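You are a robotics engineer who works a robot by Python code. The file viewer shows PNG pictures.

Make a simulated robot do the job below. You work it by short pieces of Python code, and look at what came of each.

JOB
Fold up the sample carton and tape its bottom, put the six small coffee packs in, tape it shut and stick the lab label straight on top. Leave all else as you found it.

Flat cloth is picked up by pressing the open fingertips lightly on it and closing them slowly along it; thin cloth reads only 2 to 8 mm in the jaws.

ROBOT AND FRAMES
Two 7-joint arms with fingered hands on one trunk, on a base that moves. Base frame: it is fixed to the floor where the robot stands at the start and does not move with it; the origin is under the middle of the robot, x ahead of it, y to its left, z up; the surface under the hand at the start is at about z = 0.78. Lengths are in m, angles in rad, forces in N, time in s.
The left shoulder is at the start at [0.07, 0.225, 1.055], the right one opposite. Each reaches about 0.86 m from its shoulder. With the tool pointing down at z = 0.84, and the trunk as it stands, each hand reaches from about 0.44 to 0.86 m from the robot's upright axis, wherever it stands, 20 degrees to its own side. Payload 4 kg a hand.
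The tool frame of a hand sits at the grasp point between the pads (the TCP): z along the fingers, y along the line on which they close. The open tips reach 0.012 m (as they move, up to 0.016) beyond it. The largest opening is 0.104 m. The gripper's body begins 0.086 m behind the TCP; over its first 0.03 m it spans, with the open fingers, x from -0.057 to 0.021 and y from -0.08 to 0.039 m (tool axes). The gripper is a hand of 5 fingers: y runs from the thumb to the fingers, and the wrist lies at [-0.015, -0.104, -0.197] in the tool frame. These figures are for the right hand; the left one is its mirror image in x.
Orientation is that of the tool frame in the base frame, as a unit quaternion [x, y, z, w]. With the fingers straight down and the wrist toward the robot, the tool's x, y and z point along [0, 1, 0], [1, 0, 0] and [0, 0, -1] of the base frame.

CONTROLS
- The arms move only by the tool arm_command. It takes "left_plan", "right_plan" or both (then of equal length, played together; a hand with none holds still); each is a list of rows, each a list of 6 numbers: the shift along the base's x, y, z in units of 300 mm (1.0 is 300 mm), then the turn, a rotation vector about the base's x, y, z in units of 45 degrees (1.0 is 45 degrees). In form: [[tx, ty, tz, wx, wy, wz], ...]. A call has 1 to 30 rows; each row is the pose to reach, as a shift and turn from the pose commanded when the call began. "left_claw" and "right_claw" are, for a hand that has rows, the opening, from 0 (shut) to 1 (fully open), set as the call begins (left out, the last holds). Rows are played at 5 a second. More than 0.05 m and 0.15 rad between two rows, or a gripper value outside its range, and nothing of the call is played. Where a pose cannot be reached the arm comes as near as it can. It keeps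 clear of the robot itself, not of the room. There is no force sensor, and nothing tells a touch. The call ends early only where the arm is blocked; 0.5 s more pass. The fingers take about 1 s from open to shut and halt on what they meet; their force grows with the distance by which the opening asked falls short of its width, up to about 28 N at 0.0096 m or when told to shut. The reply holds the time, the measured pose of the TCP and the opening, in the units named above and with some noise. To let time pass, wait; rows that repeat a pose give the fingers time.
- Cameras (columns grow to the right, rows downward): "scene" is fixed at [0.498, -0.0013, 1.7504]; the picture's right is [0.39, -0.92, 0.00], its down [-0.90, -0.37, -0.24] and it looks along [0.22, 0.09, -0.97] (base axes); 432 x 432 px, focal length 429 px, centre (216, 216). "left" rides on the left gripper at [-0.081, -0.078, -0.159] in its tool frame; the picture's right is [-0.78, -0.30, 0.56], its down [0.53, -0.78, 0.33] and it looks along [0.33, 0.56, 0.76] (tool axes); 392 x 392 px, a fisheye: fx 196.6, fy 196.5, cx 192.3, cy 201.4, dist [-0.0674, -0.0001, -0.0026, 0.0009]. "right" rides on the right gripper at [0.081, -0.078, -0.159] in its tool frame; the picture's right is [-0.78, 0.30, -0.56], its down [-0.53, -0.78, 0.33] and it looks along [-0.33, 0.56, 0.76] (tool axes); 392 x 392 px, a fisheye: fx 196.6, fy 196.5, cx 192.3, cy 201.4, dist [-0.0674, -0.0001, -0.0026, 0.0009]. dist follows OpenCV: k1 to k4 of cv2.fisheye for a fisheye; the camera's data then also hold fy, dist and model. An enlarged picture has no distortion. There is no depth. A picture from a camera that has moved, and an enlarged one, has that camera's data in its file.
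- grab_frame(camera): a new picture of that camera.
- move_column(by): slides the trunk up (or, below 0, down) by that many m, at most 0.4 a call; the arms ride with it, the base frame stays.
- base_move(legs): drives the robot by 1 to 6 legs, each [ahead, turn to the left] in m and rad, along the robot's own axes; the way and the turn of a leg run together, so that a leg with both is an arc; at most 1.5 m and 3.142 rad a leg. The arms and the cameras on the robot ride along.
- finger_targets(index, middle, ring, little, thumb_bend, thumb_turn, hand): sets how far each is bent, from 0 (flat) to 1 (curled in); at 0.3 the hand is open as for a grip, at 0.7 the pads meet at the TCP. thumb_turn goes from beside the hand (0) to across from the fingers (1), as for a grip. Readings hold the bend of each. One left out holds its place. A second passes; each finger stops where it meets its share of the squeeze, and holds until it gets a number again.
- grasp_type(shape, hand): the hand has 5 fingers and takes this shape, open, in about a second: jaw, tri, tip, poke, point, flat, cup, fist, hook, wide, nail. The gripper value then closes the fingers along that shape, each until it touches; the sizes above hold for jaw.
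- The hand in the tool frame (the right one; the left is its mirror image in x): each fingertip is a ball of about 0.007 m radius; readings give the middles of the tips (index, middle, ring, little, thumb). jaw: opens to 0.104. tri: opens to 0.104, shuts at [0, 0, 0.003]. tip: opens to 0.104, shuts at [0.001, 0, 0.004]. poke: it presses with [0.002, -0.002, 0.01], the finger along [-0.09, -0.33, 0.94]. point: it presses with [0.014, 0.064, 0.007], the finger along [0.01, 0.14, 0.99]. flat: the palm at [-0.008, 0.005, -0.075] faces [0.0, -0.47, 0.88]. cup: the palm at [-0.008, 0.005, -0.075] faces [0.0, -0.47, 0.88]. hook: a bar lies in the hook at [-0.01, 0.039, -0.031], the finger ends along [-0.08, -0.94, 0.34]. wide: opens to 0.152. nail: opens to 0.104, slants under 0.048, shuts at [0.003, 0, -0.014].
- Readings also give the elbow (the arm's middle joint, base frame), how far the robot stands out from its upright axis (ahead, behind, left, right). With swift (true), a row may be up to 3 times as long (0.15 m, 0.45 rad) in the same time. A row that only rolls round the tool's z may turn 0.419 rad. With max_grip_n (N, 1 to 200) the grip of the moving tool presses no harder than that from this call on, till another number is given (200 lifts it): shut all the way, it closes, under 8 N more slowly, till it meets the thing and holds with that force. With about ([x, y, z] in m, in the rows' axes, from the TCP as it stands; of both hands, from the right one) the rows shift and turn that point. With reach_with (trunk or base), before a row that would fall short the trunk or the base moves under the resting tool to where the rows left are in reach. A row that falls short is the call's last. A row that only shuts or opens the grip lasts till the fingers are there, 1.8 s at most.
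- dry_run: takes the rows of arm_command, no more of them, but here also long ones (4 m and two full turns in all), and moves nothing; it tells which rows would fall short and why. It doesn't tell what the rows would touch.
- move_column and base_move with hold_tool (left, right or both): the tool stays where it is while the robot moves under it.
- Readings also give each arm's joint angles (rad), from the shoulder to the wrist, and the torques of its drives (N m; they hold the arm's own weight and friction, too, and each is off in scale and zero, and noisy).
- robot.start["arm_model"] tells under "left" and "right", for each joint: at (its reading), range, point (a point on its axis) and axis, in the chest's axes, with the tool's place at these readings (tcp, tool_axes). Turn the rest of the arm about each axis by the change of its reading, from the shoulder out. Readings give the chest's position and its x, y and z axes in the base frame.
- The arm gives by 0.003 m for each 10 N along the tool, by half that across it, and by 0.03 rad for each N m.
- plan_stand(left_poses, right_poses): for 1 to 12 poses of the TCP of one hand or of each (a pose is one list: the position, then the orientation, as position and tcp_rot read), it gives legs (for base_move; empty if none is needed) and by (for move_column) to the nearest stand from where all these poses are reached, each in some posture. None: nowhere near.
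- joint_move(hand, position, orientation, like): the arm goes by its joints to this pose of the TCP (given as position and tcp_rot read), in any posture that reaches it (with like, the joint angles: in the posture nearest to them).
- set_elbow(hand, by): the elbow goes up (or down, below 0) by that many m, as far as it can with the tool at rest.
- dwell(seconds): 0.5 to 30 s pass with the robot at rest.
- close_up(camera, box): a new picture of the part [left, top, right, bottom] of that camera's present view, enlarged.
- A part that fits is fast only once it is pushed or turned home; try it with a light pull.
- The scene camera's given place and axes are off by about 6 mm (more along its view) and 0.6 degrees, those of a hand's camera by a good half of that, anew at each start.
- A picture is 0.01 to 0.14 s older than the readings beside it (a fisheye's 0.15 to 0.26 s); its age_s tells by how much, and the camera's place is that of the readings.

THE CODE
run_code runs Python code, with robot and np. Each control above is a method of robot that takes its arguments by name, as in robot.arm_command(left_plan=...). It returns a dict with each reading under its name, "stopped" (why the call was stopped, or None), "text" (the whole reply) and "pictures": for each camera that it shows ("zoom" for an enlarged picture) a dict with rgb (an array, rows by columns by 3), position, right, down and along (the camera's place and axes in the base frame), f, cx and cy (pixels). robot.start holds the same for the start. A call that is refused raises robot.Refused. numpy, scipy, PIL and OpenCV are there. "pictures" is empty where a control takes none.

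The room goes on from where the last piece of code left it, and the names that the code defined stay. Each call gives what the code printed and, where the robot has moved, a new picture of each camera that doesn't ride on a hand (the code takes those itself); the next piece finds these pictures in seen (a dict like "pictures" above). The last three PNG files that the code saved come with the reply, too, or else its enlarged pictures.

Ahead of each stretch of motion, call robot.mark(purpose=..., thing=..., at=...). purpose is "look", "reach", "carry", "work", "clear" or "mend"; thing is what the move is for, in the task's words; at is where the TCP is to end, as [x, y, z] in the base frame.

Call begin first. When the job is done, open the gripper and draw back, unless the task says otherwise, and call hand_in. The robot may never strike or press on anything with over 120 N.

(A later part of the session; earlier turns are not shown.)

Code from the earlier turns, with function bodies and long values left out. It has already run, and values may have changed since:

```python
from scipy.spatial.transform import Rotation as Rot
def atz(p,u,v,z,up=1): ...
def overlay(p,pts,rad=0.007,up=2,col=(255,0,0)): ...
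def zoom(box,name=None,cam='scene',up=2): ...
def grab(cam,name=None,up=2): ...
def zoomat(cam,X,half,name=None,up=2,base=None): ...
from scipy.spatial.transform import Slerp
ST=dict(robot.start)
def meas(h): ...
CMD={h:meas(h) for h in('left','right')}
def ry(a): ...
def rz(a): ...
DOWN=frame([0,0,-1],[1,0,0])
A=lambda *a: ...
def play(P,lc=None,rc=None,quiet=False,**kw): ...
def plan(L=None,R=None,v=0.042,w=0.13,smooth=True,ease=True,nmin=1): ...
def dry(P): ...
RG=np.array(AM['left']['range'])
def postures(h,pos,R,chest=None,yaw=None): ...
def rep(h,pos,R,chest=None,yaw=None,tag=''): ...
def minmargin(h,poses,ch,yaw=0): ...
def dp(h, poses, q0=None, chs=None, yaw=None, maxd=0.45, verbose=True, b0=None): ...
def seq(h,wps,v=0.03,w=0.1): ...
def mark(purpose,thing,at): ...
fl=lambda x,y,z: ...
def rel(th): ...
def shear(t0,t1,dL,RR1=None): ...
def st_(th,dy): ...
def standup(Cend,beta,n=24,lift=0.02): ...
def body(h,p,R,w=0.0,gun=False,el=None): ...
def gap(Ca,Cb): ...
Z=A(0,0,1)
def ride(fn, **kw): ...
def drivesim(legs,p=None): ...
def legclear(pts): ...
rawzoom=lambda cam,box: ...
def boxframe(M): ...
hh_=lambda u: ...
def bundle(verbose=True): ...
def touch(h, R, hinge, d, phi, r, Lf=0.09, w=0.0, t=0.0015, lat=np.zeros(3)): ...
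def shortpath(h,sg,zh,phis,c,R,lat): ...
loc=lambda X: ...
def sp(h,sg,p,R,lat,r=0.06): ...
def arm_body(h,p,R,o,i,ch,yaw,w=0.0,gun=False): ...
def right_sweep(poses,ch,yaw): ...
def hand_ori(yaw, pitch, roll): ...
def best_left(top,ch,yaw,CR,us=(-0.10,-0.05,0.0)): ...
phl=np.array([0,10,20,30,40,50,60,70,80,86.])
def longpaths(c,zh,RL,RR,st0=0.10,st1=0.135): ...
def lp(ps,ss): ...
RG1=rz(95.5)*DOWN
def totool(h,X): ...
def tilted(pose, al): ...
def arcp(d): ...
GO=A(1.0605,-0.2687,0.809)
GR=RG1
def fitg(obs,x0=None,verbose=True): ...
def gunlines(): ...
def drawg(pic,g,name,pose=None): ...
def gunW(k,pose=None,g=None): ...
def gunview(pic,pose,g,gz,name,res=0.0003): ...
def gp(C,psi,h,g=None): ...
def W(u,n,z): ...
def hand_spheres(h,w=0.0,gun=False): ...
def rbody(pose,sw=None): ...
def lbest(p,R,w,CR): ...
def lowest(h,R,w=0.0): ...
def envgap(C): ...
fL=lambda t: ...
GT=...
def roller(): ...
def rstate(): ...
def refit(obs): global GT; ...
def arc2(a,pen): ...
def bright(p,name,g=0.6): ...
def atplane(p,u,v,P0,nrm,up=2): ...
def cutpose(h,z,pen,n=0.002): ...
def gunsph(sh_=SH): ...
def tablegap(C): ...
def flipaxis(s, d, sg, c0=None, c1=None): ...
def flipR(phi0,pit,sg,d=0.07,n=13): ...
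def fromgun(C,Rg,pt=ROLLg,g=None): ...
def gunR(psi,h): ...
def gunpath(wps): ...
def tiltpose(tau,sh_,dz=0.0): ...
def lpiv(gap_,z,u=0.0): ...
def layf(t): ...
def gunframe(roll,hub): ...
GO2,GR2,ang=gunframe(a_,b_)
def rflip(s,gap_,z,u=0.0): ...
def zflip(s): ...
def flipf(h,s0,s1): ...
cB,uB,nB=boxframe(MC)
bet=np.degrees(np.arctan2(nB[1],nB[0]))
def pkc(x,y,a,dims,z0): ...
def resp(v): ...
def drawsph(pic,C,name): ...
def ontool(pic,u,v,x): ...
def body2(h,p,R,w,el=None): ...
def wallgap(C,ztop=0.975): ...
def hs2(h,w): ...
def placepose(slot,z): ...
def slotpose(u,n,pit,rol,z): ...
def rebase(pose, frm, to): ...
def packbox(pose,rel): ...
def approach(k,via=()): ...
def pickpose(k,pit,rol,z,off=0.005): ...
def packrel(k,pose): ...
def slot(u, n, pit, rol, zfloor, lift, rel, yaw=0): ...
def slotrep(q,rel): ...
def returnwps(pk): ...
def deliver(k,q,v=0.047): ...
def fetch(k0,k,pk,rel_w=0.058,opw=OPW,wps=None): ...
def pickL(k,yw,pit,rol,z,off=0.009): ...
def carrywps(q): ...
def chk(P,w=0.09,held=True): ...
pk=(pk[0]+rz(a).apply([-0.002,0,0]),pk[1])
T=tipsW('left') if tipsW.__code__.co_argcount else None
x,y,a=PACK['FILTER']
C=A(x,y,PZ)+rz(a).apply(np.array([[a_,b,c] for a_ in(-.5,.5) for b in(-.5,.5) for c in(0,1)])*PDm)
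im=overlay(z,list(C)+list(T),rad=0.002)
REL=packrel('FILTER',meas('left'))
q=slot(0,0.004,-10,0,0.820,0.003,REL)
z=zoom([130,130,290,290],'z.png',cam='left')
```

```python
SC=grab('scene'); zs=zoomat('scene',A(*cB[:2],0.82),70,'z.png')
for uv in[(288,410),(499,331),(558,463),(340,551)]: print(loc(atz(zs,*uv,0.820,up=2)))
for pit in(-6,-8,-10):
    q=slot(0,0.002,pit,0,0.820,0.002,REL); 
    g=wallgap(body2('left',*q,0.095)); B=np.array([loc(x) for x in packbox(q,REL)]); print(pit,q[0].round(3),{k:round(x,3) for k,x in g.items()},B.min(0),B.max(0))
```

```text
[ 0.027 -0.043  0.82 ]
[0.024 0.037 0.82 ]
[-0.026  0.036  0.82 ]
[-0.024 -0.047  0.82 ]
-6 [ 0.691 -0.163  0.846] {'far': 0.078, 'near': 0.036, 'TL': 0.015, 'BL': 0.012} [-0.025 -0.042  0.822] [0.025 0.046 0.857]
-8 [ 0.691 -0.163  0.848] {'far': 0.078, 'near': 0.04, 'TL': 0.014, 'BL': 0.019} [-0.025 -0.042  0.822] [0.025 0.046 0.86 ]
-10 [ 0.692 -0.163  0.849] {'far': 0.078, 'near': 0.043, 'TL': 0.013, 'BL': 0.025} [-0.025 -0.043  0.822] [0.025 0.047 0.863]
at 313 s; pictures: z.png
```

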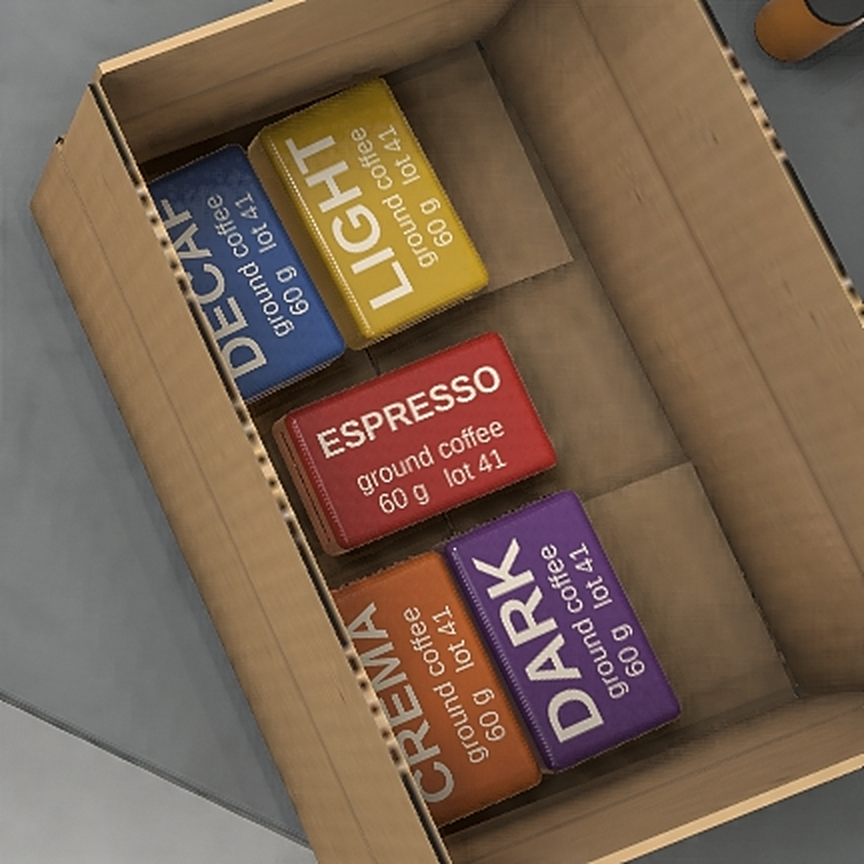

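```python
q=slot(0,0.0,-8,0,0.820,0.0025,REL)
p0,R0=CMD['left']; sl=Slerp([0,1],Rot.concatenate([R0,q[1]])); top=A(q[0][0],q[0][1],1.014)
wp=[(p0+Z*0.045,R0),(A(0.86,0.37,0.935),sl(0.2)),(A(0.79,0.14,1.02),sl(0.68)),(top+A(0.005,0.07,0.012),sl(0.96)),(top-Z*0.012,q[1]),(q[0]+Z*0.07,q[1]),(q[0]+Z*0.02,q[1])]
P=plan(L=wp,v=0.047); P['left']+=[(q[0]+Z*0.005,q[1]),q]; chk(P,0.082); r=dry(P)
if 'every row' in r['text']:
    mark('carry','coffee pack FILTER',q[0]); r=play(P); print('grip',ST['left_grip_width'])
    pl=grab('left','l.png')
```

```text
min wall 0.017 board 0.086 26
26 rows: every row is in reach
left fingertips at the last pose, as now bent (base frame): [[0.719, -0.198, 0.838], [0.73, -0.187, 0.838], [0.742, -0.175, 0.842], [0.751, -0.163, 0.855], [0.655, -0.128, 0.852]]
left [ 0.6897 -0.1646  0.8474] err mm [-0.3 -2.9 -0.7] deg [-0.  -0.   0.1] grip 0.0822 q [0.92, 0.318, -1.323, 1.454, 0.517, -1.25, 1.072] elb [0.6861, 0.2071, 1.0841]
t 318.3 chest [0.2392, 0.1752, 1.2755] base [0.2404, 0.1763, -0.687] stopped None
grip 0.0822
at 318 s; pictures: scene, l.png
```

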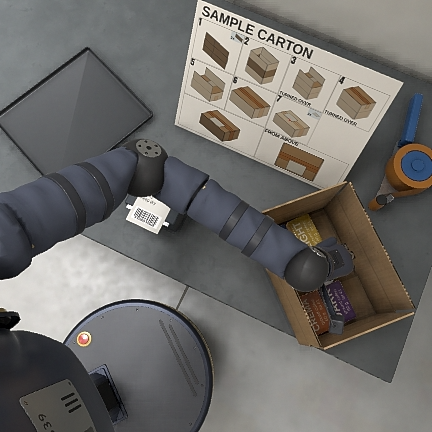

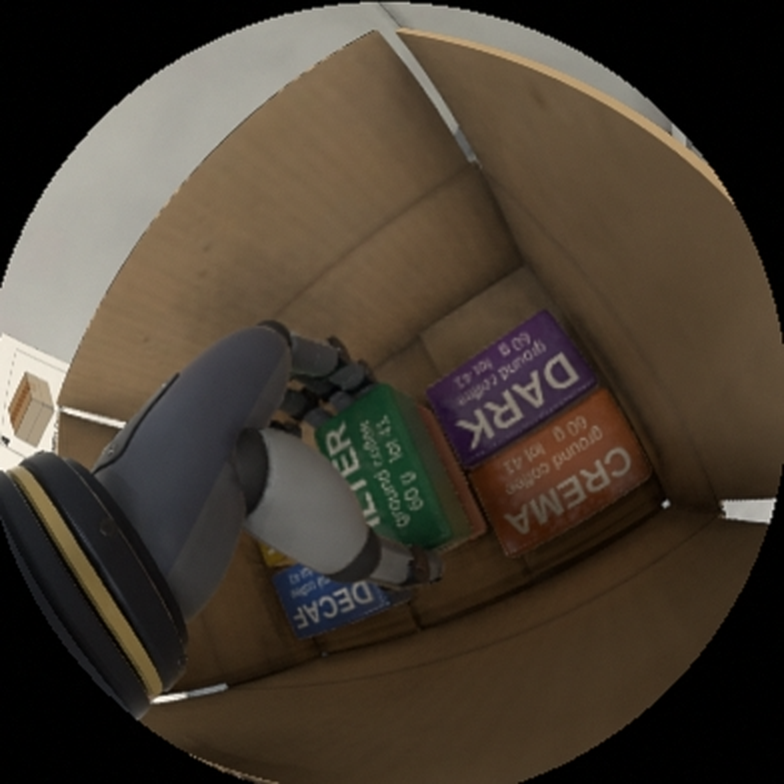

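```python
names=[k for k,v in globals().items() if isinstance(v,Rot)]
for k in names:
    v=globals()[k]
    if v.single: print(k, 'x',v.as_matrix()[:,0].round(2),'y',v.as_matrix()[:,1].round(2),'z',v.as_matrix()[:,2].round(2))
print(phl)
# earlier code pieces, if the interpreter kept them
import linecache
ks=[k for k in linecache.cache.keys() if not k.startswith('/')]
print(len(ks),ks[:5],ks[-3:])
print(shortpath.__code__.co_filename, sp.__code__.co_filename, longpaths.__code__.co_filename, lp.__code__.co_filename)
```

```text
DOWN x [0. 1. 0.] y [1. 0. 0.] z [ 0.  0. -1.]
FWD x [0. 1. 0.] y [0. 0. 1.] z [1. 0. 0.]
R x [-0.68  0.67  0.28] y [0.73 0.64 0.23] z [-0.02  0.36 -0.93]
tR x [0. 1. 0.] y [0.26 0.   0.97] z [ 0.97  0.   -0.26]
tRl x [0.26 0.97 0.  ] y [ 0.33 -0.09  0.94] z [ 0.91 -0.24 -0.34]
RB x [ 1.   -0.04 -0.  ] y [0.04 1.   0.  ] z [ 0. -0.  1.]
Rr x [-0.69 -0.72 -0.03] y [-0.38  0.32  0.87] z [-0.62  0.61 -0.5 ]
Rl x [0.28 0.96 0.  ] y [0. 0. 1.] z [ 0.96 -0.28  0.  ]
Rl0 x [0.26 0.97 0.  ] y [ 0.07 -0.02  1.  ] z [ 0.96 -0.26 -0.07]
Rl1 x [0.33 0.95 0.  ] y [ 0.01 -0.    1.  ] z [ 0.95 -0.33 -0.01]
R0 x [-0.91  0.4   0.  ] y [ 0.4   0.91 -0.1 ] z [-0.04 -0.1  -0.99]
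RLn x [0.28 0.96 0.  ] y [-0.  0.  1.] z [ 0.96 -0.28  0.  ]
RRn x [-0.34  0.94 -0.  ] y [0.1  0.04 0.99] z [ 0.93  0.34 -0.1 ]
Rbox0 x [ 1.   -0.09 -0.  ] y [0.09 1.   0.  ] z [ 0. -0.  1.]
RL0 x [0.28 0.96 0.  ] y [-0.  0.  1.] z [ 0.96 -0.28  0.  ]
RR0 x [-0.17  0.98 -0.  ] y [0. 0. 1.] z [ 0.98  0.17 -0.  ]
Rb x [ 0. -0. -1.] y [0.94 0.34 0.  ] z [ 0.34 -0.94  0.  ]
RFs x [-0.35  0.93  0.  ] y [0.93 0.35 0.  ] z [ 0.  0. -1.]
RFl x [-0.33  0.94  0.  ] y [0.92 0.32 0.21] z [ 0.2   0.07 -0.98]
RLl x [-0.35  0.93 -0.  ] y [0.9  0.34 0.28] z [ 0.26  0.1  -0.96]
RG1 x [-1.  -0.1 -0. ] y [-0.1  1.   0. ] z [ 0.  0. -1.]
RH x [-0.09  1.    0.  ] y [1.   0.09 0.  ] z [ 0.  0. -1.]
GR x [-1.  -0.1 -0. ] y [-0.1  1.   0. ] z [ 0.  0. -1.]
Rg0 x [-0.36  0.   -0.93] y [-0.41  0.9   0.16] z [ 0.84  0.44 -0.32]
RL1 x [0.26 0.97 0.  ] y [ 0.97 -0.26  0.  ] z [ 0.  0. -1.]
Rg x [-0.91 -0.41 -0.03] y [-0.41  0.91  0.04] z [ 0.01  0.04 -1.  ]
RL2 x [ 0.17  0.96 -0.21] y [ 0.87 -0.05  0.49] z [ 0.46 -0.26 -0.85]
RLP x [-0.15 -0.14 -0.98] y [ 0.37  0.91 -0.19] z [ 0.92 -0.39 -0.08]
Rend x [-0.97 -0.23 -0.  ] y [-0.23  0.97  0.  ] z [ 0.  0. -1.]
R0_ x [-0.97 -0.23  0.01] y [-0.23  0.96 -0.19] z [ 0.03 -0.18 -0.98]
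Rn x [-0.99  0.11  0.  ] y [0.11 0.99 0.  ] z [ 0.  0. -1.]
GR2 x [-1.   -0.08 -0.  ] y [-0.08  1.    0.  ] z [ 0.  0. -1.]
Rt x [ 0.99  0.05 -0.1 ] y [0.   0.9  0.44] z [ 0.11 -0.43  0.89]
RL_ x [-0.15 -0.15 -0.98] y [ 0.37  0.91 -0.19] z [ 0.92 -0.39 -0.08]
[ 0. 10. 20. 30. 40. 50. 60. 70. 80. 86.]
186 ['code0', 'code1', 'code2', 'code3', 'code4'] ['code183', 'code184', 'code185']
code74 code77 code81 code84
at 318 s; pictures: none, as the robot has not moved
```

```python
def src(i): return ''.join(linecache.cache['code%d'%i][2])
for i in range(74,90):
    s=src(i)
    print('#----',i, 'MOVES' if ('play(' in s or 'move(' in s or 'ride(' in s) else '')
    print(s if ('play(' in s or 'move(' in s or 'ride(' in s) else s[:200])
```

```text
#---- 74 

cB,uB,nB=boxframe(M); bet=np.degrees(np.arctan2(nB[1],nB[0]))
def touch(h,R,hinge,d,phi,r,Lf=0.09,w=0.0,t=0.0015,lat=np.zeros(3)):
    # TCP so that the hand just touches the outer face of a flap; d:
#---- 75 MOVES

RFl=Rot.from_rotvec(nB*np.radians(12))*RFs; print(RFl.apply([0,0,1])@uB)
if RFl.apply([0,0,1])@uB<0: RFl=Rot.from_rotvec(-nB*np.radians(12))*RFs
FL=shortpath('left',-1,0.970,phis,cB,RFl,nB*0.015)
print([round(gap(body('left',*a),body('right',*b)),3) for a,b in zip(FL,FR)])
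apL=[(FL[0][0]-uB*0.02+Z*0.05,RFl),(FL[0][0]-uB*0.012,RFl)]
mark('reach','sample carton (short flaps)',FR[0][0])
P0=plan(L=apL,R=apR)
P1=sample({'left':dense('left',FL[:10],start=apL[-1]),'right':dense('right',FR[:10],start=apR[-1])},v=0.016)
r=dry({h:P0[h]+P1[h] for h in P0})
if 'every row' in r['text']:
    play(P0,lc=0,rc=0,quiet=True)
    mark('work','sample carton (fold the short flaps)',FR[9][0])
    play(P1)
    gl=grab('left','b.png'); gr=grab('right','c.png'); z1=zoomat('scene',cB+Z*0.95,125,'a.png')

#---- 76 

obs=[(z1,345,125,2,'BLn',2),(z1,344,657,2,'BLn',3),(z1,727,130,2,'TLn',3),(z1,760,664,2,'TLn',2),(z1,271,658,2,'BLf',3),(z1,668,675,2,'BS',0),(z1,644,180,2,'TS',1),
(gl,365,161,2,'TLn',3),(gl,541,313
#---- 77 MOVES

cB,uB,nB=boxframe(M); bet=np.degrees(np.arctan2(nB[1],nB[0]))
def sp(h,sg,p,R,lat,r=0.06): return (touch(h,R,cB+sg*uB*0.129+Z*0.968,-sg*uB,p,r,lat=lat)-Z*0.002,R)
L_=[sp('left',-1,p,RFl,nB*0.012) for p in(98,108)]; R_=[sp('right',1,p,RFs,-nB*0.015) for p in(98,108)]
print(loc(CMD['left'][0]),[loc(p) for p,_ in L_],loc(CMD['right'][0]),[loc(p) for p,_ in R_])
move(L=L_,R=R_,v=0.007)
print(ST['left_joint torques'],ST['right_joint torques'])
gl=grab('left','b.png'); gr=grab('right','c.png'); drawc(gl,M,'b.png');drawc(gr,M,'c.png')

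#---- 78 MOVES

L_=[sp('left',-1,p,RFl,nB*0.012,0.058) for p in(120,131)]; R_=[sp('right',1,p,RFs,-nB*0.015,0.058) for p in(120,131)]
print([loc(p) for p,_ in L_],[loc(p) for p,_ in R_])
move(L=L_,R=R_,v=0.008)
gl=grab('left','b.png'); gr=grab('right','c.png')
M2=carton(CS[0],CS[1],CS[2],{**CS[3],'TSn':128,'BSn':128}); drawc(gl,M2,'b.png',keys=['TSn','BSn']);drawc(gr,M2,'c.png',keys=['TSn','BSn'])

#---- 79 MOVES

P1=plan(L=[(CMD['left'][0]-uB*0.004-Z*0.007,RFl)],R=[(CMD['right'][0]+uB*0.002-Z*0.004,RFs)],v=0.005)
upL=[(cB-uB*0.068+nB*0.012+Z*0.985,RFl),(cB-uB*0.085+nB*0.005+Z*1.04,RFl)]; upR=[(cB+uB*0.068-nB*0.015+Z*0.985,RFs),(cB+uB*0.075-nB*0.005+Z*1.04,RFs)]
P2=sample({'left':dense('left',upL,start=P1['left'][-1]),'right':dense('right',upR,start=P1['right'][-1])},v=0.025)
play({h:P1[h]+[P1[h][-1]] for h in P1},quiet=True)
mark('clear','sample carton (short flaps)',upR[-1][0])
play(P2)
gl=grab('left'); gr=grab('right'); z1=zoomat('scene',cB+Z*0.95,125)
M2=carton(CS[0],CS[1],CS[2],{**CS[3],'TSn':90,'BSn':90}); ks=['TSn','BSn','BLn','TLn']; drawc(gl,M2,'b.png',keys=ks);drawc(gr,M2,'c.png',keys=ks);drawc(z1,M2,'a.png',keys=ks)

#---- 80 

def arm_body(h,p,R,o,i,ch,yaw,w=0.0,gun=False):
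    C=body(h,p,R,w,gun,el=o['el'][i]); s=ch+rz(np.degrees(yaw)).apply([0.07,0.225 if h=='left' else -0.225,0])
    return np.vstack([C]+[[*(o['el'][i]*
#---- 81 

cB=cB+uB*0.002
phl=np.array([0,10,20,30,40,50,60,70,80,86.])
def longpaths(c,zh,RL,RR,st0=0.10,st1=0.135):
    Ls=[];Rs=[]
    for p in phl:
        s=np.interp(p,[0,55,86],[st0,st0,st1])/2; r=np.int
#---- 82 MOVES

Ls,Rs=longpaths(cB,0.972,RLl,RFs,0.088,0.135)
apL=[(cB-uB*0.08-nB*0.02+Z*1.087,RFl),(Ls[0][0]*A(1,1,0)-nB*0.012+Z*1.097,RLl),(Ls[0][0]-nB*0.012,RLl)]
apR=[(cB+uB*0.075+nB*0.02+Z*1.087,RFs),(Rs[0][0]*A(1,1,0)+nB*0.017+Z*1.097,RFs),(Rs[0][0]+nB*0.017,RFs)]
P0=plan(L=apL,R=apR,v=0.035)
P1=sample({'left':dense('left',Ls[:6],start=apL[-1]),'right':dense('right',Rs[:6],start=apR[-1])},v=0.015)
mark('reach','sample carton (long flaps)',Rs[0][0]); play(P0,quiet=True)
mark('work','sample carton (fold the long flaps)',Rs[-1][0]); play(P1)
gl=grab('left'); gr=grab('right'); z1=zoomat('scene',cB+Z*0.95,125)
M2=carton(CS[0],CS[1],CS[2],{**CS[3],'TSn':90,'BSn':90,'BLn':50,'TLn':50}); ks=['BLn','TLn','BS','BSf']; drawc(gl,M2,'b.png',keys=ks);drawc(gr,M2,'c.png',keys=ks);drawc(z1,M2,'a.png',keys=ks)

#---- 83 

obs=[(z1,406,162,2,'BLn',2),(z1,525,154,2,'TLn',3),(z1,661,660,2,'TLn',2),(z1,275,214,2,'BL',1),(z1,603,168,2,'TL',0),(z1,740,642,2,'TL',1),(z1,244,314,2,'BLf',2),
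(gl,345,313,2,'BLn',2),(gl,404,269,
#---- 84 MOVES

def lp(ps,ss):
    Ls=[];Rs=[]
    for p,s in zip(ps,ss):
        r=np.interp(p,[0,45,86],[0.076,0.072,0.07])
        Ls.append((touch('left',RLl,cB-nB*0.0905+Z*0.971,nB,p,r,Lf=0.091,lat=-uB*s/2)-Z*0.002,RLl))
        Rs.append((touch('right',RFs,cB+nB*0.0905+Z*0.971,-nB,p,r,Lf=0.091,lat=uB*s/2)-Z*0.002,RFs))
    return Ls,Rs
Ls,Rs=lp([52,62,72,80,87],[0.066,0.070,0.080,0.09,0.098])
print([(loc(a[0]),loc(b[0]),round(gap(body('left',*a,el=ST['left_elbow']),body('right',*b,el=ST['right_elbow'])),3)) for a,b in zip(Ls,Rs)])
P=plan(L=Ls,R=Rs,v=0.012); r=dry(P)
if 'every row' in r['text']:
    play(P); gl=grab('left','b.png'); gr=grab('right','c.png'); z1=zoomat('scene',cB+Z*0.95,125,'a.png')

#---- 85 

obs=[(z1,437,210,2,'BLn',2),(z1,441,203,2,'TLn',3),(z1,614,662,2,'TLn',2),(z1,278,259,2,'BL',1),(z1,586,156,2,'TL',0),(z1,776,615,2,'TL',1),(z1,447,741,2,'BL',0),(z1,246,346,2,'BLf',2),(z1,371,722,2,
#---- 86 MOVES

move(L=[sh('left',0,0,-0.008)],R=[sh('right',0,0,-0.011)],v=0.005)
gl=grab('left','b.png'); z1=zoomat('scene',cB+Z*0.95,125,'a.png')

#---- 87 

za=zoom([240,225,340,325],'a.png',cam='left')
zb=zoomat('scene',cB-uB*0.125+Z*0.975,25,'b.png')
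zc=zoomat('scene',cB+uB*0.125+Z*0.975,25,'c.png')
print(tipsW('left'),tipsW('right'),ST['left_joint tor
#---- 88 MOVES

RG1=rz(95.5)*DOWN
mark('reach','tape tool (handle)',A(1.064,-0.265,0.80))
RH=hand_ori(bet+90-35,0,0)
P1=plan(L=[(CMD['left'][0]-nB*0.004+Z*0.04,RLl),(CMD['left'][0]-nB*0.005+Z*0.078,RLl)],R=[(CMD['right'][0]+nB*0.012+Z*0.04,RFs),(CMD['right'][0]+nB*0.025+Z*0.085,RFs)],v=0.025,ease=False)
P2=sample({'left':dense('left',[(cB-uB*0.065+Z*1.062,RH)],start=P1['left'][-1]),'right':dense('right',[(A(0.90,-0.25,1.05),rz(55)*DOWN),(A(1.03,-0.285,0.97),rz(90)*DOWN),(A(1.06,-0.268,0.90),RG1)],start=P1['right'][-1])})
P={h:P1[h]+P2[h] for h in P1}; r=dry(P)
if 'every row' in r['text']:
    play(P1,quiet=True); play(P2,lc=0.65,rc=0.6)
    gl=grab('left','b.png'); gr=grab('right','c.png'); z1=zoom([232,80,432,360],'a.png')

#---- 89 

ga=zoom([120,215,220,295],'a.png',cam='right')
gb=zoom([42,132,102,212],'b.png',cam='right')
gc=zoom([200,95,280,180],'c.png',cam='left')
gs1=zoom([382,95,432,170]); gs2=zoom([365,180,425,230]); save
at 318 s; pictures: none, as the robot has not moved
```

```python
tot=0
TOP=0.887; psi=bet+180
SIDE=A(0.517,-0.757,1.368); chS=A(0.517,-0.757,1.12); ywS=1.368
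print('GT',GT[0],GT[1].as_euler('YZX',degrees=True))
GTn=(A(0.014,-0.002,-0.005),Rot.from_euler('YZX',[-43,9,-2],degrees=True))
def gunspheres(pose,g):
    G=[[x,0,0,0.016] for x in np.linspace(0.01,-0.105,7)]
    for a in np.linspace(0,2*np.pi,13)[:-1]:
        for z in(-0.012,0.012): G.append([0.0777+0.038*np.cos(a),-0.0274+0.038*np.sin(a),z,0.019])
    G+=[[0.183,0.0325,z,0.0125] for z in np.linspace(-0.015,0.015,4)]+[[0.168,0.011,z,0.007] for z in np.linspace(-0.02,0.02,4)]+[[0.145,-0.02,-0.015,0.012]]
    G=np.array(G); G[:,:3]=pose[0]+pose[1].apply(g[0]+g[1].apply(G[:,:3])); return G
path=[(0.16,TOP-0.063,13),(0.13,TOP-0.063,14),(0.138,TOP-0.007,17),(0.06,TOP+0.006,12),(-0.06,TOP+0.006,12),(-0.13,TOP+0.01,20),(-0.147,TOP-0.01,75),(-0.135,TOP-0.058,75),(-0.145,TOP-0.058,27)]
Q=[gp(W(u,0,z),psi,h,GTn) for u,z,h in path]
for (u,z,h),q in zip(path,Q):
    print(u,round(z,3),h,'gun',envgap(gunspheres(q,GTn)),'hand',envgap(body2('right',*q,0.02)),q[0].round(3))
for zc in(1.08,1.12,1.16):
    print(zc); dp('right',seq('right',Q),chs=A(0.517,-0.757,zc),yaw=ywS,b0=0)
```

```text
GT [ 0.0109 -0.0011 -0.0063] [ -1.9744 -10.4775  -2.458 ]
0.16 0.824 13 gun (0.067, 0.015, 0.03) hand (0.074, 0.108, 0.213) [ 0.79  -0.044  1.016]
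0.13 0.824 14 gun (0.086, -0.013, 0.03) hand (0.095, 0.107, 0.212) [ 0.767 -0.068  1.015]
0.138 0.88 17 gun (0.109, -0.007, 0.086) hand (0.133, 0.161, 0.266) [ 0.765 -0.069  1.07 ]
0.06 0.893 12 gun (0.161, -0.006, 0.099) hand (0.173, 0.177, 0.282) [ 0.722 -0.113  1.085]
-0.06 0.893 12 gun (0.235, -0.006, 0.099) hand (0.269, 0.177, 0.282) [ 0.638 -0.199  1.085]
-0.13 0.897 20 gun (0.295, -0.002, 0.103) hand (0.367, 0.182, 0.281) [ 0.57  -0.267  1.085]
-0.147 0.877 75 gun (0.308, 0.003, 0.083) hand (0.491, 0.184, 0.124) [ 0.461 -0.378  0.955]
-0.135 0.829 75 gun (0.286, -0.009, 0.035) hand (0.467, 0.165, 0.076) [ 0.469 -0.37   0.907]
-0.145 0.829 27 gun (0.284, -0.012, 0.035) hand (0.382, 0.128, 0.206) [ 0.544 -0.294  1.012]
1.08
out of reach at 0 0.65
1.12
out of reach at 0 0.645
1.16
out of reach at 0 0.642
at 318 s; pictures: none, as the robot has not moved
```

```python
ZS=0.8815; ZL=0.8845
RFs=rz(bet+90)*DOWN
def tiltU(R,d): # tip the fingers toward +u by d
    return Rot.from_rotvec(np.cross(-Z,uB)*np.radians(d))*R
def tiltN(R,d): # tip the fingers toward +n by d
    return Rot.from_rotvec(np.cross(-Z,nB)*np.radians(d))*R
print(tiltU(RFs,12).apply([0,0,1])@uB, tiltN(RFs,12).apply([0,0,1])@nB)
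def longp(ps,RL,RR,ss,rr=(0.076,0.072,0.068),c=None):
    c=cB if c is None else c; Ls=[];Rs=[]
    for p,s in zip(ps,ss):
        r=np.interp(p,[0,45,86],rr)
        Ls.append((touch('left',RL,c-nB*0.0905+Z*ZL,nB,p,r,Lf=0.091,lat=-uB*s/2),RL))
        Rs.append((touch('right',RR,c+nB*0.0905+Z*ZL,-nB,p,r,Lf=0.091,lat=uB*s/2),RR))
    return Ls,Rs
ps_=[0,20,40,55,70,87]
for lean in(0,15,25,35):
  for yl,yr in((0,0),(-30,0),(-45,20),(-60,30),(-30,30),(-45,45)):
    RL=tiltN(rz(yl)*RFs,lean); RR_=tiltN(rz(yr)*RFs,-lean)
    Ls,Rs=longp(ps_,RL,RR_,[0]*6)
    print(lean,yl,yr,[round(gap(body2('left',*a,0),body2('right',*b,0)),3) for a,b in zip(Ls,Rs)])
```

```text
0.20791169081775934 0.20791169081775931
0 0 0 [np.float64(0.001), np.float64(-0.031), np.float64(-0.023), np.float64(-0.044), np.float64(-0.044), np.float64(-0.034)]
0 -30 0 [np.float64(0.066), np.float64(0.013), np.float64(-0.01), np.float64(-0.019), np.float64(-0.02), np.float64(-0.031)]
0 -45 20 [np.float64(0.134), np.float64(0.073), np.float64(0.022), np.float64(-0.008), np.float64(-0.028), np.float64(-0.029)]
0 -60 30 [np.float64(0.16), np.float64(0.099), np.float64(0.046), np.float64(0.016), np.float64(-0.006), np.float64(-0.016)]
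0 -30 30 [np.float64(0.122), np.float64(0.06), np.float64(0.01), np.float64(-0.022), np.float64(-0.039), np.float64(-0.025)]
0 -45 45 [np.float64(0.159), np.float64(0.097), np.float64(0.043), np.float64(0.012), np.float64(-0.012), np.float64(-0.018)]
15 0 0 [np.float64(0.092), np.float64(0.039), np.float64(-0.01), np.float64(-0.04), np.float64(-0.023), np.float64(-0.018)]
15 -30 0 [np.float64(0.152), np.float64(0.098), np.float64(0.05), np.float64(0.023), np.float64(0.006), np.float64(-0.002)]
15 -45 20 [np.float64(0.177), np.float64(0.12), np.float64(0.069), np.float64(0.038), np.float64(0.016), np.float64(0.004)]
15 -60 30 [np.float64(0.173), np.float64(0.113), np.float64(0.063), np.float64(0.032), np.float64(0.01), np.float64(-0.002)]
15 -30 30 [np.float64(0.177), np.float64(0.12), np.float64(0.069), np.float64(0.038), np.float64(0.015), np.float64(0.002)]
15 -45 45 [np.float64(0.171), np.float64(0.111), np.float64(0.06), np.float64(0.028), np.float64(0.006), np.float64(-0.008)]
25 0 0 [np.float64(0.158), np.float64(0.104), np.float64(0.055), np.float64(0.025), np.float64(0.004), np.float64(-0.009)]
25 -30 0 [np.float64(0.183), np.float64(0.129), np.float64(0.079), np.float64(0.048), np.float64(0.028), np.float64(0.015)]
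25 -45 20 [np.float64(0.183), np.float64(0.128), np.float64(0.077), np.float64(0.045), np.float64(0.025), np.float64(0.012)]
25 -60 30 [np.float64(0.181), np.float64(0.125), np.float64(0.074), np.float64(0.043), np.float64(0.023), np.float64(0.01)]
25 -30 30 [np.float64(0.183), np.float64(0.128), np.float64(0.077), np.float64(0.046), np.float64(0.025), np.float64(0.012)]
25 -45 45 [np.float64(0.179), np.float64(0.123), np.float64(0.072), np.float64(0.04), np.float64(0.019), np.float64(0.006)]
35 0 0 [np.float64(0.183), np.float64(0.129), np.float64(0.08), np.float64(0.051), np.float64(0.031), np.float64(0.017)]
35 -30 0 [np.float64(0.183), np.float64(0.128), np.float64(0.078), np.float64(0.049), np.float64(0.028), np.float64(0.015)]
35 -45 20 [np.float64(0.183), np.float64(0.127), np.float64(0.076), np.float64(0.047), np.float64(0.026), np.float64(0.013)]
35 -60 30 [np.float64(0.183), np.float64(0.127), np.float64(0.075), np.float64(0.046), np.float64(0.026), np.float64(0.012)]
35 -30 30 [np.float64(0.183), np.float64(0.127), np.float64(0.075), np.float64(0.046), np.float64(0.026), np.float64(0.012)]
35 -45 45 [np.float64(0.183), np.float64(0.127), np.float64(0.075), np.float64(0.046), np.float64(0.025), np.float64(0.011)]
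at 318 s; pictures: none, as the robot has not moved
```

```python
def contact(h,pose,hinge,d,phi):
    ph=np.radians(phi); e=np.sin(ph)*d+np.cos(ph)*Z; n=-np.cos(ph)*d+np.sin(ph)*Z
    C=hand_spheres(h,0.0); X=pose[0]+pose[1].apply(C[:,:3])-hinge; s=X@e; q=X@n-C[:,3]; ok=(s<0.095)&(s>0)
    i=np.where(ok)[0][q[ok].argmin()]; return int(i),round(float(s[i]),3),round(float((X[i]+hinge-cB)@uB),3)
RLL=tiltN(rz(-45)*RFs,20); RRL=tiltN(rz(20)*RFs,-20)
Ls,Rs=longp(ps_,RLL,RRL,[0]*6,rr=(0.074,0.072,0.07))
for p,a,b in zip(ps_,Ls,Rs):
    print(p,contact('left',a,cB-nB*0.0905+Z*ZL,nB,p),contact('right',b,cB+nB*0.0905+Z*ZL,-nB,p),round(gap(body2('left',*a,0),body2('right',*b,0)),3),loc(a[0]),loc(b[0]))
print(hand_spheres('right',0.0).round(3)[:30])
phis=np.array([0,15,30,45,60,75,90,105,118,128.])
RFl=tiltU(RFs,12)
FRs=shortpath('right',1,ZS,phis,cB,RFs,-nB*0.015); FLs=shortpath('left',-1,ZS,phis,cB,RFl,nB*0.012)
for p,a,b in zip(phis,FLs,FRs): print(p,loc(a[0]),loc(b[0]),round(gap(body2('left',*a,0),body2('right',*b,0)),3), round(min(wallgap(body2('left',*a,0))[k] for k in('TL','BL')),3), round(min(wallgap(body2('right',*b,0))[k] for k in('TL','BL')),3),envgap(body2('right',*b,0))[0])
```

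```text
0 (1, 0.089, 0.006) (0, 0.074, 0.005) 0.181 [ 0.    -0.112  0.958] [-0.     0.109  0.958]
20 (0, 0.077, 0.001) (0, 0.076, 0.005) 0.126 [ 0.    -0.083  0.96 ] [0.    0.082 0.959]
40 (0, 0.079, 0.001) (0, 0.078, 0.005) 0.075 [-0.    -0.057  0.951] [0.    0.056 0.95 ]
55 (0, 0.08, 0.001) (0, 0.078, 0.005) 0.042 [-0.    -0.04   0.938] [-0.     0.04   0.937]
70 (40, 0.066, -0.005) (40, 0.068, -0.007) 0.02 [ 0.    -0.029  0.922] [-0.     0.029  0.922]
87 (40, 0.066, -0.005) (16, 0.047, 0.016) 0.006 [-0.    -0.021  0.904] [-0.     0.021  0.904]
[[ 0.006  0.007  0.003  0.01 ]
 [ 0.007  0.015 -0.01   0.01 ]
 [ 0.009  0.024 -0.023  0.01 ]
 [ 0.01   0.032 -0.036  0.01 ]
 [ 0.01   0.032 -0.036  0.011]
 [ 0.01   0.03  -0.05   0.011]
 [ 0.011  0.028 -0.064  0.011]
 [ 0.011  0.026 -0.078  0.011]
 [-0.011  0.007  0.003  0.01 ]
 [-0.011  0.015 -0.01   0.01 ]
 [-0.01   0.024 -0.023  0.01 ]
 [-0.01   0.032 -0.036  0.01 ]
 [-0.01   0.032 -0.036  0.011]
 [-0.009  0.03  -0.05   0.011]
 [-0.009  0.028 -0.064  0.011]
 [-0.009  0.026 -0.078  0.011]
 [-0.028  0.007 -0.001  0.01 ]
 [-0.028  0.015 -0.014  0.01 ]
 [-0.029  0.024 -0.027  0.01 ]
 [-0.029  0.032 -0.04   0.01 ]
 [-0.029  0.032 -0.04   0.011]
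 [-0.029  0.03  -0.053  0.011]
 [-0.029  0.028 -0.067  0.011]
 [-0.028  0.026 -0.08   0.011]
 [-0.043  0.007 -0.013  0.01 ]
 [-0.044  0.015 -0.026  0.01 ]
 [-0.045  0.024 -0.039  0.01 ]
 [-0.046  0.032 -0.052  0.01 ]
 [-0.046  0.032 -0.052  0.011]
 [-0.046  0.03  -0.064  0.011]]
0.0 [-0.151  0.012  0.955] [ 0.158 -0.015  0.955] 0.176 0.048 0.061 0.131
15.0 [-0.128  0.012  0.956] [ 0.134 -0.015  0.957] 0.136 0.047 0.053 0.147
30.0 [-0.108  0.012  0.95 ] [ 0.111 -0.015  0.952] 0.103 0.047 0.049 0.158
45.0 [-0.092  0.012  0.941] [ 0.094 -0.015  0.943] 0.081 0.046 0.049 0.164
60.0 [-0.08   0.012  0.927] [ 0.081 -0.015  0.93 ] 0.062 0.045 0.048 0.165
75.0 [-0.072  0.012  0.911] [ 0.073 -0.015  0.913] 0.05 0.044 0.047 0.162
90.0 [-0.069  0.012  0.897] [ 0.069 -0.015  0.896] 0.043 0.044 0.046 0.156
105.0 [-0.068  0.012  0.883] [ 0.069 -0.015  0.88 ] 0.04 0.043 0.046 0.148
118.0 [-0.07   0.012  0.871] [ 0.071 -0.015  0.868] 0.044 0.043 0.041 0.14
128.0 [-0.073  0.012  0.862] [ 0.075 -0.015  0.86 ] 0.049 0.043 0.032 0.134
at 318 s; pictures: none, as the robot has not moved
```

```python
RRL=tiltN(rz(32)*RFs,-20)
Ls,Rs=longp(ps_,RLL,RRL,[0,0,0,0,0.01,0.02],rr=(0.072,0.072,0.07))
for p,a,b in zip(ps_,Ls,Rs):
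    print(p,contact('left',a,cB-nB*0.0905+Z*ZL,nB,p),contact('right',b,cB+nB*0.0905+Z*ZL,-nB,p),round(gap(body2('left',*a,0),body2('right',*b,0)),3))
Lhold=[(W(-0.088,0.002,TOP+0.004),hand_ori(-15,0,0)),(W(-0.085,-0.064,TOP+0.007),hand_ori(-10,30,-12))]
Gp=[(GO2*A(1,1,0)+Z*0.803,GR2),(GO*A(1,1,0)+Z*0.803,GR),(A(1.0,-0.275,1.035),rz(15)*RG1*ry(-27))]
QS=seq('right',Q,v=0.05,w=0.2)
res=[]
for x in(0.50,0.53,0.56):
  for y in(-0.76,-0.73,-0.71):
    lc_=legclear(np.array([[x,y,0]]))
    if lc_<0.345: continue
    for hd in(72,78,85):
      for zc in(1.10,1.15,1.20):
        c=A(x,y,zc); yw=np.radians(hd)
        m=[minmargin('right',FRs[::3],c,yw)[0],minmargin('left',FLs[::3],c,yw)[0],minmargin('right',Rs[::5],c,yw)[0],minmargin('left',Ls[::5],c,yw)[0],minmargin('left',Lhold,c,yw)[0],minmargin('right',Gp,c,yw)[0],minmargin('right',Q,c,yw)[0]]
        Dm=max(postures('right',*q,c,yw)[1] for q in Q+Gp+FRs[:1])
        res.append((round(min(m),2),x,y,hd,zc,round(lc_,3),round(Dm,3),np.round(m,2).tolist()))
res.sort(key=lambda r:-r[0])
for r_ in res[:16]: print(r_)
```

```text
0 (1, 0.087, 0.006) (1, 0.086, 0.009) 0.178
20 (0, 0.076, 0.001) (0, 0.075, 0.003) 0.123
40 (0, 0.078, 0.001) (0, 0.078, 0.003) 0.07
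55 (0, 0.08, 0.001) (0, 0.079, 0.003) 0.037
70 (40, 0.066, -0.01) (40, 0.067, -0.001) 0.018
87 (40, 0.066, -0.015) (16, 0.051, 0.031) 0.007
(np.float64(0.16), 0.56, -0.76, 78, 1.2, np.float64(0.391), np.float64(0.636), [0.38, 0.28, 0.45, 0.23, 0.73, 0.52, 0.16])
(np.float64(0.14), 0.5, -0.73, 78, 1.1, np.float64(0.37), np.float64(0.628), [0.61, 0.28, 0.34, 0.62, 0.81, 0.61, 0.14])
(np.float64(0.14), 0.5, -0.73, 78, 1.2, np.float64(0.37), np.float64(0.622), [0.64, 0.31, 0.37, 0.55, 0.79, 0.54, 0.14])
(np.float64(0.14), 0.53, -0.73, 72, 1.2, np.float64(0.364), np.float64(0.637), [0.37, 0.16, 0.44, 0.77, 0.82, 0.55, 0.14])
(np.float64(0.13), 0.5, -0.73, 78, 1.15, np.float64(0.37), np.float64(0.623), [0.64, 0.28, 0.34, 0.61, 0.81, 0.56, 0.13])
(np.float64(0.13), 0.5, -0.71, 85, 1.1, np.float64(0.35), np.float64(0.583), [0.56, 0.32, 0.18, 0.44, 0.65, 0.48, 0.13])
(np.float64(0.12), 0.5, -0.71, 72, 1.2, np.float64(0.35), np.float64(0.626), [0.51, 0.17, 0.39, 0.82, 0.88, 0.55, 0.12])
(np.float64(0.12), 0.53, -0.73, 85, 1.1, np.float64(0.364), np.float64(0.594), [0.58, 0.32, 0.22, 0.26, 0.71, 0.46, 0.12])
(np.float64(0.11), 0.53, -0.73, 78, 1.2, np.float64(0.364), np.float64(0.614), [0.59, 0.25, 0.35, 0.64, 0.8, 0.47, 0.11])
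(np.float64(0.11), 0.56, -0.73, 72, 1.2, np.float64(0.361), np.float64(0.631), [0.31, 0.11, 0.43, 0.76, 0.78, 0.49, 0.13])
(np.float64(0.1), 0.5, -0.71, 78, 1.1, np.float64(0.35), np.float64(0.609), [0.61, 0.22, 0.27, 0.71, 0.83, 0.55, 0.1])
(np.float64(0.1), 0.5, -0.71, 78, 1.2, np.float64(0.35), np.float64(0.602), [0.64, 0.25, 0.31, 0.69, 0.81, 0.48, 0.1])
(np.float64(0.1), 0.5, -0.71, 85, 1.15, np.float64(0.35), np.float64(0.578), [0.6, 0.32, 0.18, 0.44, 0.64, 0.43, 0.1])
(np.float64(0.1), 0.5, -0.71, 85, 1.2, np.float64(0.35), np.float64(0.577), [0.61, 0.35, 0.22, 0.4, 0.63, 0.41, 0.1])
(np.float64(0.1), 0.53, -0.73, 85, 1.15, np.float64(0.364), np.float64(0.588), [0.59, 0.32, 0.23, 0.22, 0.7, 0.42, 0.1])
(np.float64(0.09), 0.56, -0.73, 78, 1.2, np.float64(0.361), np.float64(0.607), [0.53, 0.19, 0.34, 0.71, 0.76, 0.41, 0.09])
at 318 s; pictures: none, as the robot has not moved
```

```python
c=A(0.52,-0.735,1.15); yw=np.radians(80)
for (u,z,h),q in zip(path,Q): rep('right',*q,c,yw,tag='%.3f %.3f %d'%(u,z,h))
print(RG.round(2))
for q in Ls[::5]: rep('left',*q,c,yw)
for q in FLs[::3]: rep('left',*q,c,yw)
for q in Rs[::5]: rep('right',*q,c,yw)
```

```text
0.160 0.824 13 r D0.61  | q6- sw -24..116(144) best 48 m0.39 [ 1.4  0.3 -0.8  0.7  1.6 -1.6 -2.6] | q6+ sw -24..140(168) best 96 m0.67 [ 1.7  0.4 -1.7  0.7 -0.7  1.3  0.4]
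0.130 0.824 14 r D0.58  | q6- sw 0..119(124) best 59 m0.53 [ 1.4  0.5 -1.   1.   1.8 -1.5 -2.5] | q6+ sw 0..136(140) best 96 m0.80 [ 1.7  0.5 -1.7  1.  -0.8  1.2  0.5]
0.138 0.880 17 r D0.58  | q6- sw 8..119(116) best 68 m0.56 [ 1.5  0.5 -1.1  1.   1.9 -1.4 -2.4] | q6+ sw 8..136(132) best 100 m0.78 [ 1.8  0.5 -1.8  1.  -0.7  1.2  0.6]
0.060 0.893 12 r D0.54  | q6- sw 16..116(104) best 80 m0.70 [ 1.7  0.6 -1.4  1.2  2.1 -1.3 -2.3] | q6+ sw 16..136(124) best 96 m0.83 [ 1.8  0.6 -1.7  1.2 -0.8  1.2  0.8]
-0.060 0.893 12 r D0.45  | q6- sw 20..124(108) best 80 m0.81 [ 1.6  0.6 -1.3  1.7  2.  -1.2 -1.9] | q6+ sw 20..140(124) best 80 m0.81 [ 1.6  0.6 -1.3  1.7 -1.2  1.2  1.3]
-0.130 0.897 20 r D0.38  | q6- sw 28..136(112) best 59 m0.51 [ 1.3  0.4 -0.9  2.   1.5 -1.5 -1.5] | q6+ sw 28..152(128) best 59 m0.51 [ 1.3  0.4 -0.9  2.  -1.7  1.5  1.7]
-0.147 0.877 75 r D0.33  | q6- sw 92..108(20) best 96 m0.11 [ 1.5 -0.3 -1.8  2.2  0.7 -1.9 -0.9] | q6+ sw 92..108(20) best 96 m0.11 [ 1.5 -0.3 -1.8  2.2 -2.5  1.9  2.3]
-0.135 0.829 75 r D0.34  | q6- sw 16..108(52) best 96 m0.15 [ 1.5 -0.2 -2.   2.1  0.5 -1.8 -0.8] | q6+ sw 16..108(52) best 96 m0.15 [ 1.5 -0.2 -2.   2.1 -2.6  1.8  2.3]
-0.145 0.829 27 r D0.33  | q6- sw 28..160(132) best 48 m0.34 [ 1.   0.3 -0.9  2.2  1.1 -1.7 -1.5] | q6+ sw 28..160(136) best 48 m0.34 [ 1.   0.3 -0.9  2.2 -2.1  1.7  1.7]
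[[-1.15  2.97]
 [-0.4   2.57]
 [-2.57  2.57]
 [ 0.03  2.51]
 [-2.86  2.86]
 [-2.01  2.01]
 [-3.    3.  ]]
 l D0.63  | q6- sw -40..108(152) best 48 m0.51 [ 1.3  0.1 -0.8  0.5  1.7 -1.5 -1. ] | q6+ sw -32..140(176) best 48 m0.51 [ 1.3  0.1 -0.8  0.5 -1.4  1.5  2.1]
 l D0.58  | q6- sw -20..108(132) best 80 m0.66 [ 1.3  0.3 -1.4  1.   2.2 -1.  -0.9] | q6+ sw -20..140(164) best 88 m0.67 [ 1.4  0.3 -1.6  1.  -0.8  1.   2.2]
 l D0.32  | q6- sw -8..148(160) best 24 m0.28 [ 0.6  0.1 -0.6  2.2  0.4 -1.7  0.3] | q6+ sw 20..148(132) best 48 m0.28 [ 0.8  0.4 -0.9  2.2 -2.6  1.5 -2.5]
 l D0.38  | q6- sw -8..148(160) best 40 m0.50 [ 0.8  0.3 -0.8  2.   0.5 -1.5  0.5] | q6+ sw 24..148(128) best 104 m0.47 [ 1.7  0.5 -1.9  2.  -2.4  0.9 -1.8]
 l D0.41  | q6- sw -8..148(160) best 40 m0.62 [ 0.7  0.2 -0.9  1.9  0.4 -1.4  0.5] | q6+ sw 28..148(124) best 100 m0.37 [ 1.6  0.4 -1.8  1.9 -2.5  0.9 -1.9]
 l D0.41  | q6- sw -4..144(152) best 40 m0.64 [ 0.7  0.3 -0.9  1.9  0.4 -1.3  0.5] | q6+ sw 32..140(112) best 92 m0.27 [ 1.4  0.4 -1.7  1.9 -2.6  0.9 -1.9]
 r D0.33  | q6- sw -20..136(160) best 20 m0.32 [ 0.5  0.3 -0.2  2.2  0.4 -1.7  0.6] | q6+ sw 16..136(124) best 52 m0.32 [ 0.7  0.8 -0.6  2.2 -2.5  1.4 -2.1]
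 r D0.40  | q6- sw -20..132(156) best 32 m0.59 [ 0.6  0.3 -0.5  1.9  0.3 -1.4  0.8] | q6+ sw 40..132(96) best 104 m0.31 [ 1.7  0.7 -1.9  1.9 -2.6  0.9 -1.3]
at 318 s; pictures: none, as the robot has not moved
```

```python
res=[]
for x in(0.50,0.53,0.56):
  for y in(-0.78,-0.76,-0.74):
    for hd in(78,82,86):
      for zc in(1.12,1.17):
        c=A(x,y,zc); yw=np.radians(hd)
        m=[minmargin('right',FRs[::3],c,yw)[0],minmargin('left',FLs[::3],c,yw)[0],minmargin('right',Rs[::5],c,yw)[0],minmargin('left',Ls[::5],c,yw)[0],minmargin('left',Lhold,c,yw)[0],minmargin('right',Gp,c,yw)[0],minmargin('right',Q[:6],c,yw)[0],minmargin('right',Q[6:],c,yw)[0]]
        Dm=max([postures('right',*q,c,yw)[1] for q in Q+Gp+FRs[:1]]+[postures('left',*Ls[-1],c,yw)[1]])
        if Dm<0.628: res.append((round(float(min(m)),2),x,y,hd,zc,round(float(Dm),3),np.round(m,2).tolist()))
res.sort(key=lambda r:-r[0])
for r_ in res[:10]: print(r_)
print(ST['stands out'],ST['left_joint angles'],ST['right_joint angles'],meas('right')[1].as_matrix().round(2))
```

```text
(0.12, 0.53, -0.74, 82, 1.12, 0.612, [0.6, 0.3, 0.3, 0.34, 0.75, 0.5, 0.44, 0.12])
(0.12, 0.53, -0.74, 82, 1.17, 0.608, [0.64, 0.31, 0.31, 0.26, 0.76, 0.47, 0.41, 0.12])
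(0.1, 0.53, -0.74, 78, 1.17, 0.623, [0.55, 0.25, 0.37, 0.57, 0.78, 0.51, 0.32, 0.1])
(0.09, 0.53, -0.74, 78, 1.12, 0.627, [0.55, 0.24, 0.35, 0.6, 0.76, 0.55, 0.35, 0.09])
(0.07, 0.56, -0.74, 82, 1.17, 0.601, [0.61, 0.26, 0.3, 0.42, 0.73, 0.41, 0.47, 0.07])
(0.06, 0.56, -0.74, 78, 1.17, 0.617, [0.49, 0.2, 0.36, 0.64, 0.75, 0.46, 0.4, 0.06])
(0.06, 0.56, -0.74, 82, 1.12, 0.605, [0.6, 0.25, 0.28, 0.47, 0.72, 0.45, 0.5, 0.06])
(0.03, 0.56, -0.74, 78, 1.12, 0.62, [0.49, 0.19, 0.34, 0.64, 0.74, 0.49, 0.43, 0.03])
(-1.0, 0.5, -0.74, 82, 1.12, 0.62, [0.62, 0.36, 0.32, -1.0, 0.69, 0.57, 0.36, 0.18])
(-1.0, 0.5, -0.74, 82, 1.17, 0.616, [0.64, 0.37, 0.33, -1.0, 0.68, 0.53, 0.33, 0.16])
[0.642, 0.27, 0.383, 0.492] [0.92, 0.318, -1.323, 1.454, 0.517, -1.25, 1.072] [-0.009, 0.593, 0.253, 1.862, 2.126, -1.044, -1.248] [[-0.31  0.46  0.83]
 [ 0.95  0.18  0.26]
 [-0.03  0.87 -0.49]]
at 318 s; pictures: none, as the robot has not moved
```

```python
for yl,ll in((-30,22),(-20,25)):
    RLL=tiltN(rz(yl)*RFs,ll)
    Ls,Rs=longp(ps_,RLL,RRL,[0,0,0,0,0.01,0.02],rr=(0.072,0.072,0.07))
    print(yl,ll,[(contact('left',a,cB-nB*0.0905+Z*ZL,nB,p),float(round(gap(body2('left',*a,0),body2('right',*b,0)),3))) for p,a,b in zip(ps_,Ls,Rs)])
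RLL=tiltN(rz(-30)*RFs,22); Ls,Rs=longp(ps_,RLL,RRL,[0,0,0,0,0.01,0.02],rr=(0.072,0.072,0.07))
res=[]
for x in(0.50,0.52,0.54):
  for y in(-0.76,-0.74,-0.72):
    for hd in(78,82):
      for zc in(1.2,1.277):
        c=A(x,y,zc); yw=np.radians(hd)
        m=[minmargin('right',FRs[::3],c,yw)[0],minmargin('left',FLs[::3],c,yw)[0],minmargin('right',Rs[::5],c,yw)[0],minmargin('left',Ls[::5],c,yw)[0],minmargin('left',Lhold,c,yw)[0],minmargin('right',Gp,c,yw)[0],minmargin('right',Q[:6],c,yw)[0],minmargin('right',Q[6:],c,yw)[0]]
        Dm=[max(postures('right',*q,c,yw)[1] for q in Q+Gp+FRs[:1]),postures('left',*Ls[0],c,yw)[1]]
        if max(Dm)<0.63: res.append((round(float(min(m)),2),x,y,hd,zc,np.round(Dm,3).tolist(),np.round(m,2).tolist()))
res.sort(key=lambda r:-r[0])
for r_ in res[:14]: print(r_)
```

```text
-30 22 [((1, 0.087, 0.01), 0.181), ((0, 0.076, 0.003), 0.128), ((0, 0.078, 0.003), 0.076), ((0, 0.079, 0.003), 0.043), ((40, 0.067, -0.011), 0.021), ((16, 0.05, 0.01), 0.011)]
-20 25 [((0, 0.073, 0.005), 0.183), ((0, 0.076, 0.005), 0.13), ((0, 0.078, 0.005), 0.078), ((0, 0.079, 0.005), 0.046), ((40, 0.069, -0.012), 0.024), ((16, 0.047, 0.006), 0.014)]
(0.27, 0.5, -0.72, 82, 1.277, [0.603, 0.622], [0.69, 0.43, 0.39, 0.54, 0.65, 0.48, 0.27, 0.28])
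(0.25, 0.52, -0.72, 78, 1.277, [0.613, 0.601], [0.59, 0.33, 0.42, 0.73, 0.81, 0.48, 0.25, 0.26])
(0.25, 0.52, -0.72, 82, 1.277, [0.598, 0.617], [0.67, 0.39, 0.37, 0.6, 0.71, 0.43, 0.32, 0.25])
(0.25, 0.54, -0.72, 78, 1.277, [0.608, 0.597], [0.55, 0.3, 0.41, 0.78, 0.8, 0.44, 0.3, 0.25])
(0.23, 0.54, -0.72, 82, 1.277, [0.593, 0.612], [0.66, 0.35, 0.36, 0.66, 0.75, 0.39, 0.36, 0.23])
(0.2, 0.5, -0.72, 78, 1.277, [0.618, 0.607], [0.63, 0.37, 0.44, 0.68, 0.76, 0.52, 0.2, 0.3])
(0.19, 0.54, -0.74, 78, 1.277, [0.627, 0.615], [0.48, 0.35, 0.48, 0.66, 0.76, 0.5, 0.19, 0.28])
(0.17, 0.5, -0.74, 82, 1.2, [0.616, 0.626], [0.66, 0.39, 0.35, 0.52, 0.67, 0.52, 0.3, 0.17])
(0.14, 0.52, -0.74, 82, 1.2, [0.61, 0.62], [0.65, 0.35, 0.34, 0.59, 0.73, 0.48, 0.35, 0.14])
(0.13, 0.52, -0.74, 78, 1.2, [0.626, 0.604], [0.56, 0.29, 0.4, 0.73, 0.79, 0.53, 0.26, 0.13])
(0.13, 0.54, -0.74, 78, 1.2, [0.621, 0.6], [0.53, 0.26, 0.39, 0.78, 0.77, 0.48, 0.32, 0.13])
(0.12, 0.5, -0.72, 78, 1.2, [0.612, 0.591], [0.66, 0.28, 0.34, 0.74, 0.8, 0.51, 0.32, 0.12])
(0.12, 0.5, -0.72, 82, 1.2, [0.597, 0.607], [0.64, 0.34, 0.29, 0.62, 0.69, 0.46, 0.36, 0.12])
(0.11, 0.52, -0.72, 78, 1.2, [0.606, 0.585], [0.64, 0.24, 0.32, 0.8, 0.83, 0.46, 0.37, 0.11])
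at 318 s; pictures: none, as the robot has not moved
```

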